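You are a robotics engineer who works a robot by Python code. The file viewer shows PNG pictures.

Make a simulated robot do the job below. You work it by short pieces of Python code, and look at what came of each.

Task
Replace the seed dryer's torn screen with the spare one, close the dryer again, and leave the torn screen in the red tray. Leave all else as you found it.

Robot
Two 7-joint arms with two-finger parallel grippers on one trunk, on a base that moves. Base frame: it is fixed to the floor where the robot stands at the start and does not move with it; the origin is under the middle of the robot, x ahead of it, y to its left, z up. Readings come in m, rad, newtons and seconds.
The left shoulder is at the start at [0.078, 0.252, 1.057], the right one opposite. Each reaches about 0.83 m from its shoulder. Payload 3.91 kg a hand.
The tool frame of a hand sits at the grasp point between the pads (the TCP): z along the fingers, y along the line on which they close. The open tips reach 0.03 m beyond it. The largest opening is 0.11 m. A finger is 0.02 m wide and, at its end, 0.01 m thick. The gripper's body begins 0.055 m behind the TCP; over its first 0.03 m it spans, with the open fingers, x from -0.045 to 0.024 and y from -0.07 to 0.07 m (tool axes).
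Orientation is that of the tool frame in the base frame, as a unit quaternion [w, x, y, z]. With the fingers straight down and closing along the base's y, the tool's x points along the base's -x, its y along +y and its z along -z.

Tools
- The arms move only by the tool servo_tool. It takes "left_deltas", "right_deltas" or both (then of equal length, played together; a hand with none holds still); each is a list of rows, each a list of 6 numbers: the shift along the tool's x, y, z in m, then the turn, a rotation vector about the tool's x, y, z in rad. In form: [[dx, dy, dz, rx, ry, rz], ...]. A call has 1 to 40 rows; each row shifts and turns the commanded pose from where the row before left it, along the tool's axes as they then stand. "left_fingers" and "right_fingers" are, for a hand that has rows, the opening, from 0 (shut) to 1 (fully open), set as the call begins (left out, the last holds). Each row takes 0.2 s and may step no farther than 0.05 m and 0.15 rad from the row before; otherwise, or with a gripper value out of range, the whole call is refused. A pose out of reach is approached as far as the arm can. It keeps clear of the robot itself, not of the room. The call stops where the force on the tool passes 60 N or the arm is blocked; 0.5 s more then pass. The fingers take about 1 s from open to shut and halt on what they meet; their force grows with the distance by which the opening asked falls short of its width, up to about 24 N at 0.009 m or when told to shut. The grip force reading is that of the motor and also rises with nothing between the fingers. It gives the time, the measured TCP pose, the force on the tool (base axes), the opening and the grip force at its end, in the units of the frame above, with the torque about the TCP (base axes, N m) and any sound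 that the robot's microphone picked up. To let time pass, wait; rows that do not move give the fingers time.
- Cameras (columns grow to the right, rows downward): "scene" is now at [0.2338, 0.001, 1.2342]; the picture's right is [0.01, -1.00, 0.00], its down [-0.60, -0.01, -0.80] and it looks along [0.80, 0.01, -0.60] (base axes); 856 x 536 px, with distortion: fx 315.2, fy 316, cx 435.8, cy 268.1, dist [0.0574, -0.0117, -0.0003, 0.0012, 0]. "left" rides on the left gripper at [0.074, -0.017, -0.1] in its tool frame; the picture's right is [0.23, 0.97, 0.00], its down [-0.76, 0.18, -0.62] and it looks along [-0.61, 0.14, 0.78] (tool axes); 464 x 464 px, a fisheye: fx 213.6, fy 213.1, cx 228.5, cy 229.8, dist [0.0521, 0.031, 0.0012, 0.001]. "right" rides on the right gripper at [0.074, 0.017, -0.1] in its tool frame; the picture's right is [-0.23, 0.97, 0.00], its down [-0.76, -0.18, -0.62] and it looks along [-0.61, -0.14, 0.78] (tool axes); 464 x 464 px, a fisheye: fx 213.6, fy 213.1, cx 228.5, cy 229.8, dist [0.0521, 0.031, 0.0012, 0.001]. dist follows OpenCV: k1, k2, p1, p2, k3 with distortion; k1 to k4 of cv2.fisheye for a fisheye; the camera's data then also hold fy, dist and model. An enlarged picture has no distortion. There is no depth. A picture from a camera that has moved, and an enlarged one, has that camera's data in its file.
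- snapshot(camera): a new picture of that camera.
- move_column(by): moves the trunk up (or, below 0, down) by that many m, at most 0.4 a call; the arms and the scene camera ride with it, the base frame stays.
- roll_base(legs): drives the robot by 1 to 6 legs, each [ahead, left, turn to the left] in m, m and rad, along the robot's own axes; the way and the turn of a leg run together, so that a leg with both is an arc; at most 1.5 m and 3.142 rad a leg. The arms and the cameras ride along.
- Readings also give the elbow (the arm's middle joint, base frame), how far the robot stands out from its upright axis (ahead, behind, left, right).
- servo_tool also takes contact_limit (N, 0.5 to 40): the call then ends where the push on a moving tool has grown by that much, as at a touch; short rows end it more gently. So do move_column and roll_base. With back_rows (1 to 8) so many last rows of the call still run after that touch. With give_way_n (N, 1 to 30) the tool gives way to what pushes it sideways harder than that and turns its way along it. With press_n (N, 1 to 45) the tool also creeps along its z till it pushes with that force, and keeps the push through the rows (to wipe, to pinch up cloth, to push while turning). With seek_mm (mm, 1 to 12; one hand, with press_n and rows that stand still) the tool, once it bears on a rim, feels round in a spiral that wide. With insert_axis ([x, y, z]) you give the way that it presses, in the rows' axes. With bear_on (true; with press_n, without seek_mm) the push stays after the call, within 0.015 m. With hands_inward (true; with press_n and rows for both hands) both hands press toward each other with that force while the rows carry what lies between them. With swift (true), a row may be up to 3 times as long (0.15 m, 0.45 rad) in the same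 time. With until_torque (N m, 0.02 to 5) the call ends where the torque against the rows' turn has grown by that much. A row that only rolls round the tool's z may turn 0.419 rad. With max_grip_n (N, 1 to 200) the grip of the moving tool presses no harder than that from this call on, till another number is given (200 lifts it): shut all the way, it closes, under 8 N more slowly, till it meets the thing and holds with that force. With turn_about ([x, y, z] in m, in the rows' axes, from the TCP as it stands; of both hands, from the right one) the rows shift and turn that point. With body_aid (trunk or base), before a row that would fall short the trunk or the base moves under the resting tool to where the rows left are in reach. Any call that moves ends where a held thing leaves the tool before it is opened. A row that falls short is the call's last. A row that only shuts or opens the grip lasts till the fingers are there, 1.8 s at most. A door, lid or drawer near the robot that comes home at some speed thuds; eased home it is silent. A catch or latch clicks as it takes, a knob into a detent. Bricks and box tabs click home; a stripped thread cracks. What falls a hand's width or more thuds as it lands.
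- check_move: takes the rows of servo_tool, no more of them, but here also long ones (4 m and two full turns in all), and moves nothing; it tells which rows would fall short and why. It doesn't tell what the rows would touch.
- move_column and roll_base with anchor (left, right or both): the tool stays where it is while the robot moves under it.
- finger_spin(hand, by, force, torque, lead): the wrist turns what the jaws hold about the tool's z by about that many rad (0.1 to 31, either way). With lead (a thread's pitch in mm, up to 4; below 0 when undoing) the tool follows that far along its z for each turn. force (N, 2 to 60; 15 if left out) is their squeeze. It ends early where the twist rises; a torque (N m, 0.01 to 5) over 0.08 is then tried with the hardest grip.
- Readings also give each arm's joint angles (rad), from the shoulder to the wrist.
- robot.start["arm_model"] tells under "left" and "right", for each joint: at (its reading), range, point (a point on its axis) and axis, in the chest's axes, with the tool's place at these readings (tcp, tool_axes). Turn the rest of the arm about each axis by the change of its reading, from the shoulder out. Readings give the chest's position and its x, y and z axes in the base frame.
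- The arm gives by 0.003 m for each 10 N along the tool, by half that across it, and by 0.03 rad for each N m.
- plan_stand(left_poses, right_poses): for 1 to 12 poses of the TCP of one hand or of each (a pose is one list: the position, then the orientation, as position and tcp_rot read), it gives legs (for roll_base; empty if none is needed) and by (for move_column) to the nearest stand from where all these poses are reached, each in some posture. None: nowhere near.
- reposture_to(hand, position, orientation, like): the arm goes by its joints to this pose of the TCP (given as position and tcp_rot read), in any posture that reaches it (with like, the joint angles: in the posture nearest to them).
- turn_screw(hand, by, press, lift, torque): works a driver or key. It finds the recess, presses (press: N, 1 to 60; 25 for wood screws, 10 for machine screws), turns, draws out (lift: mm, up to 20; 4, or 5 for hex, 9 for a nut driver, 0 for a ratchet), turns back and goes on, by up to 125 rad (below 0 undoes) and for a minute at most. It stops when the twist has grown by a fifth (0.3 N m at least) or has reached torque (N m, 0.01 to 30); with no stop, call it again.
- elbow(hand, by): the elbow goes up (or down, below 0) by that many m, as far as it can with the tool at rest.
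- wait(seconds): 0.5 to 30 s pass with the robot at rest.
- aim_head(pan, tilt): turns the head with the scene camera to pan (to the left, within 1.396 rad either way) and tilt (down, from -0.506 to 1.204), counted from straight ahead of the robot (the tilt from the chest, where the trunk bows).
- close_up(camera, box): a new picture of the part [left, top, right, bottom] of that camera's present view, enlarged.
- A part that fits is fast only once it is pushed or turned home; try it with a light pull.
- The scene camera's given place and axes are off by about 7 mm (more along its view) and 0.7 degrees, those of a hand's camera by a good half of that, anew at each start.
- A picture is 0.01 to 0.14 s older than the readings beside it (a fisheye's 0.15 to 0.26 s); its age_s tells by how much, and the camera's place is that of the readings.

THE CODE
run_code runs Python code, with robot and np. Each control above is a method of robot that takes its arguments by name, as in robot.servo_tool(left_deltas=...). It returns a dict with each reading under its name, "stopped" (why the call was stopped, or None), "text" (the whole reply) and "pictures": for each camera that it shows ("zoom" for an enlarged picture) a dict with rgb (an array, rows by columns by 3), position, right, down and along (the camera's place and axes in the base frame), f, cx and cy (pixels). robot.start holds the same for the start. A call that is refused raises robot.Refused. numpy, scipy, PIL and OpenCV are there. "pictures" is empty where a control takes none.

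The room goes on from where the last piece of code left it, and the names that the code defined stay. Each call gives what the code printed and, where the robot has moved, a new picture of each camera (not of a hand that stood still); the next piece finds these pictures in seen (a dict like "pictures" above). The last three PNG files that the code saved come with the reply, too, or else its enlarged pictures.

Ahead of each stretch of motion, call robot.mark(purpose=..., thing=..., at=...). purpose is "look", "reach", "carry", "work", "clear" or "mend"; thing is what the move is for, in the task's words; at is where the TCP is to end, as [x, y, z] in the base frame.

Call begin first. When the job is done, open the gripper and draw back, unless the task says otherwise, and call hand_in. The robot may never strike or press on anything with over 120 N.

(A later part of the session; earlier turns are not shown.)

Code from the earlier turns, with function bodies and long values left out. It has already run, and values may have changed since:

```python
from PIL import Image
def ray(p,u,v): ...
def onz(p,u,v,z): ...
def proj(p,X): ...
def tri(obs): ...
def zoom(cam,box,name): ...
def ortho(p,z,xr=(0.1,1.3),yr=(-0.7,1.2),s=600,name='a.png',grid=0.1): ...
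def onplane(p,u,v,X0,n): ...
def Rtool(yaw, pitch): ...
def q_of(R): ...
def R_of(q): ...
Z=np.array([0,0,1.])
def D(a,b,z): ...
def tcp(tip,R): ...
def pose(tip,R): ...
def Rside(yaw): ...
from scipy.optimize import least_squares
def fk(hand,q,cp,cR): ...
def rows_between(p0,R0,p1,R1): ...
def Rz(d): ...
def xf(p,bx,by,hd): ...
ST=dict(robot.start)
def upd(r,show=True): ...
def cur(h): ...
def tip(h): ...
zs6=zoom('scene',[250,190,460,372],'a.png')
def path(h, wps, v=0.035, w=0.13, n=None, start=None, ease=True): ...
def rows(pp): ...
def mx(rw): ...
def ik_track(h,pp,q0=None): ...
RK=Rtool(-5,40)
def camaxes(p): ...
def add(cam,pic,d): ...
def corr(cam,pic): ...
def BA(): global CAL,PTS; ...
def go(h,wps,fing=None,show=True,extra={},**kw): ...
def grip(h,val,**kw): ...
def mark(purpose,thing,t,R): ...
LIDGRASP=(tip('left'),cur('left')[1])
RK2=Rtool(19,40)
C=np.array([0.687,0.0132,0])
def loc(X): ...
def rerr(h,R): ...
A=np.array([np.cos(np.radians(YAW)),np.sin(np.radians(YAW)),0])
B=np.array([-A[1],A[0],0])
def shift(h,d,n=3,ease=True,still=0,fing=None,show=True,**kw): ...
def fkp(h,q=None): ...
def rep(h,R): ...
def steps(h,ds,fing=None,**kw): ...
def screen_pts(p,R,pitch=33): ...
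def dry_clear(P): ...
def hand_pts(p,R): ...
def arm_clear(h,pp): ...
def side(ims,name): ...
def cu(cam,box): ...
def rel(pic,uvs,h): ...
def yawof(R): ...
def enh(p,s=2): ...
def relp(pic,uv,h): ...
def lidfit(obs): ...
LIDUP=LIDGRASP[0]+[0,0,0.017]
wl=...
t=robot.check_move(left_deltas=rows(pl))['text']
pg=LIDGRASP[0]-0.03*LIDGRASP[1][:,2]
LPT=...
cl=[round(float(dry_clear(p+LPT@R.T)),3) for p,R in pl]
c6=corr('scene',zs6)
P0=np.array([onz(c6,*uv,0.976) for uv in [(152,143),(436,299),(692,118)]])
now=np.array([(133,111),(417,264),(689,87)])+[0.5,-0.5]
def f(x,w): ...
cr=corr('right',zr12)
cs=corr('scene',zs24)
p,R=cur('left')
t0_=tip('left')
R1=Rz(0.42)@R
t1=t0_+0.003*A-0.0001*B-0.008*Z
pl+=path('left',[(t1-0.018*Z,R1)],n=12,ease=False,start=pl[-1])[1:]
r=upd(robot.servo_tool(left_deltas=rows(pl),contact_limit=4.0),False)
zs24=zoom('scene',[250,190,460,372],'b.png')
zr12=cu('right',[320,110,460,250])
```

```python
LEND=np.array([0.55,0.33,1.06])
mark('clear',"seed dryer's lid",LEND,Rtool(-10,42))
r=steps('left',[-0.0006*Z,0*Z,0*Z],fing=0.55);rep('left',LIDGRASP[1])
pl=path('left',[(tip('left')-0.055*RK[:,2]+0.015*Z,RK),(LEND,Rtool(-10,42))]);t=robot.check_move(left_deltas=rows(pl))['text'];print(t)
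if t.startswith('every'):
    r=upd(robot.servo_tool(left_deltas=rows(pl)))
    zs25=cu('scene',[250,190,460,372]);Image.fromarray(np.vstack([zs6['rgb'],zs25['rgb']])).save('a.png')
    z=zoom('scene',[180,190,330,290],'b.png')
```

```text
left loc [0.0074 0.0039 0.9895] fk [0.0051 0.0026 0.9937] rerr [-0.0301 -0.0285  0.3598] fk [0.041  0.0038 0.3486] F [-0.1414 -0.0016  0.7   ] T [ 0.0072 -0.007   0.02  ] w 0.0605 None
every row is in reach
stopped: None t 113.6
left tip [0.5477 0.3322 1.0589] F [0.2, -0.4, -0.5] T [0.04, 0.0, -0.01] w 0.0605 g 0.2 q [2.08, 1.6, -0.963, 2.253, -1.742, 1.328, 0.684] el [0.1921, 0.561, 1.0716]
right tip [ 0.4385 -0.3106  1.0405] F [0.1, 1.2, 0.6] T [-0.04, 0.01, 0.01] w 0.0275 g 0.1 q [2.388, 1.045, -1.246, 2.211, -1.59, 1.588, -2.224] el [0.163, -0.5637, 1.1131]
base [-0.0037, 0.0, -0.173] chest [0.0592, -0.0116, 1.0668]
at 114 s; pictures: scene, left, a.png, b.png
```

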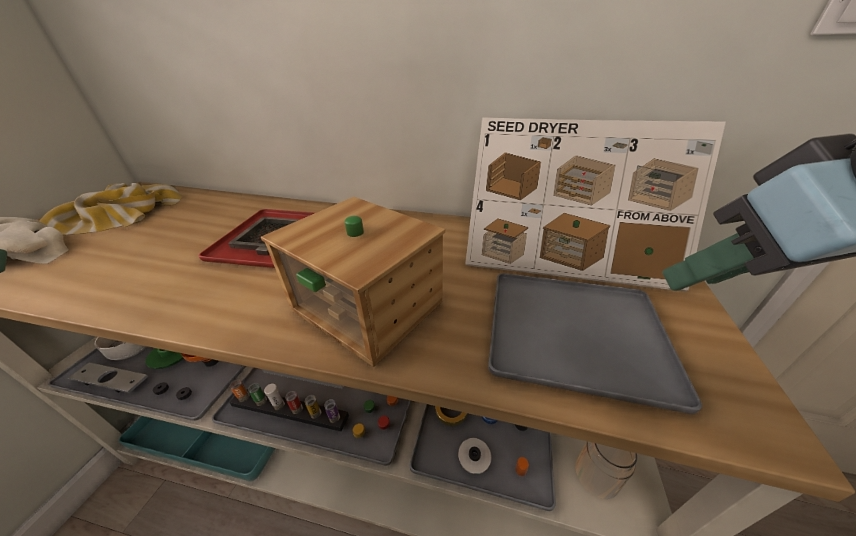

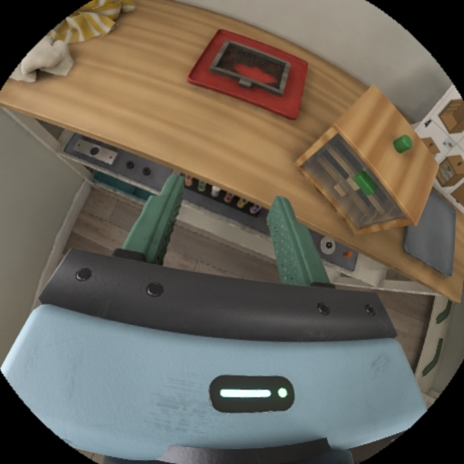

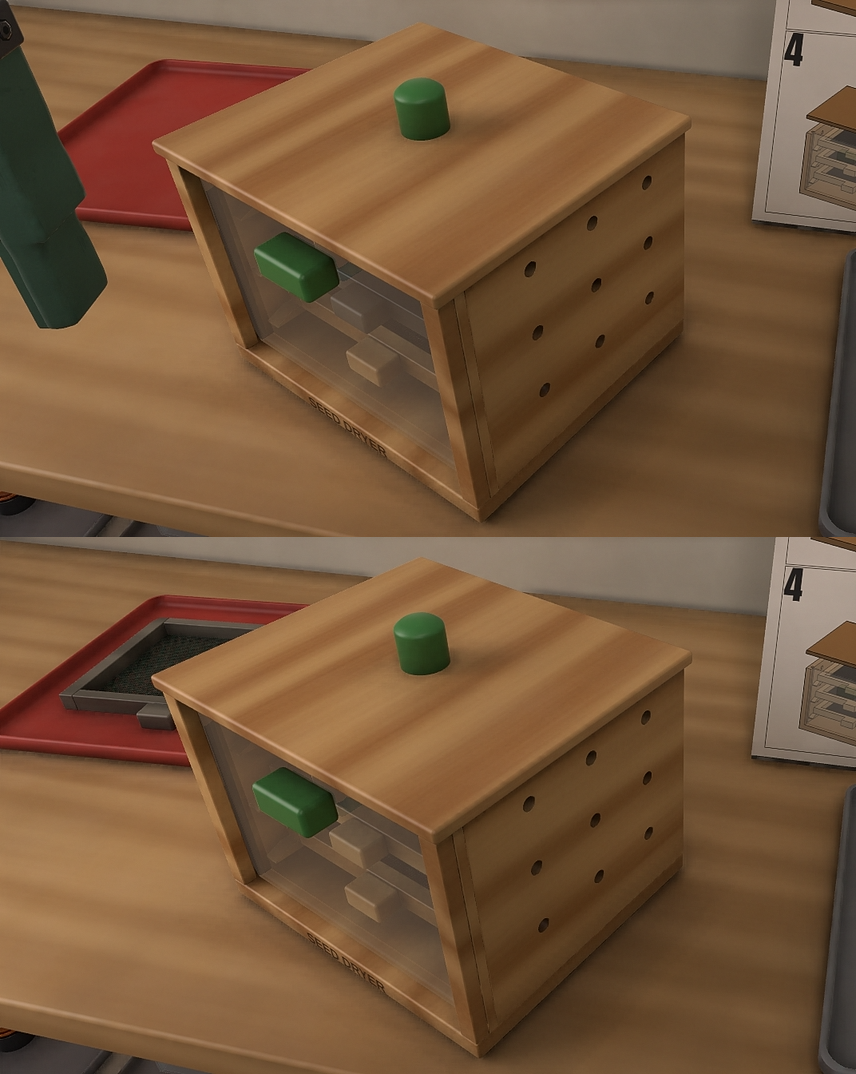

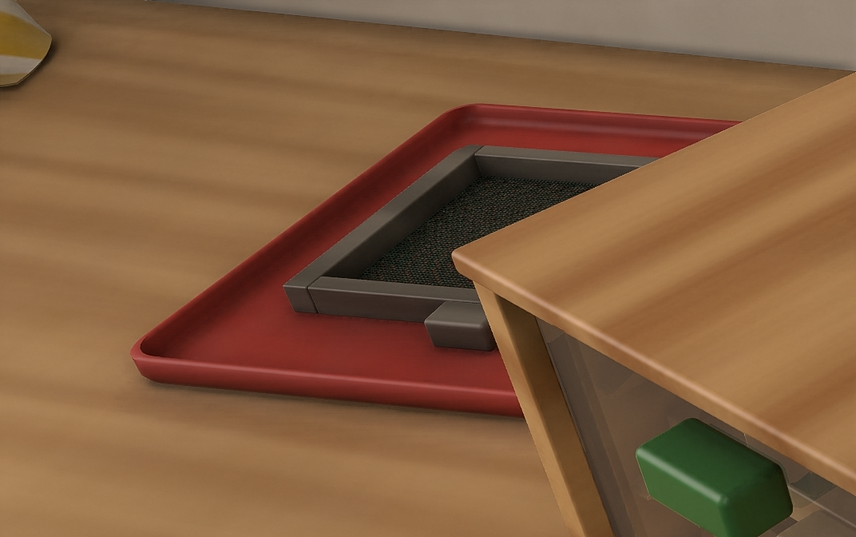

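Request:
hand_in()

```text
Handed in.
```

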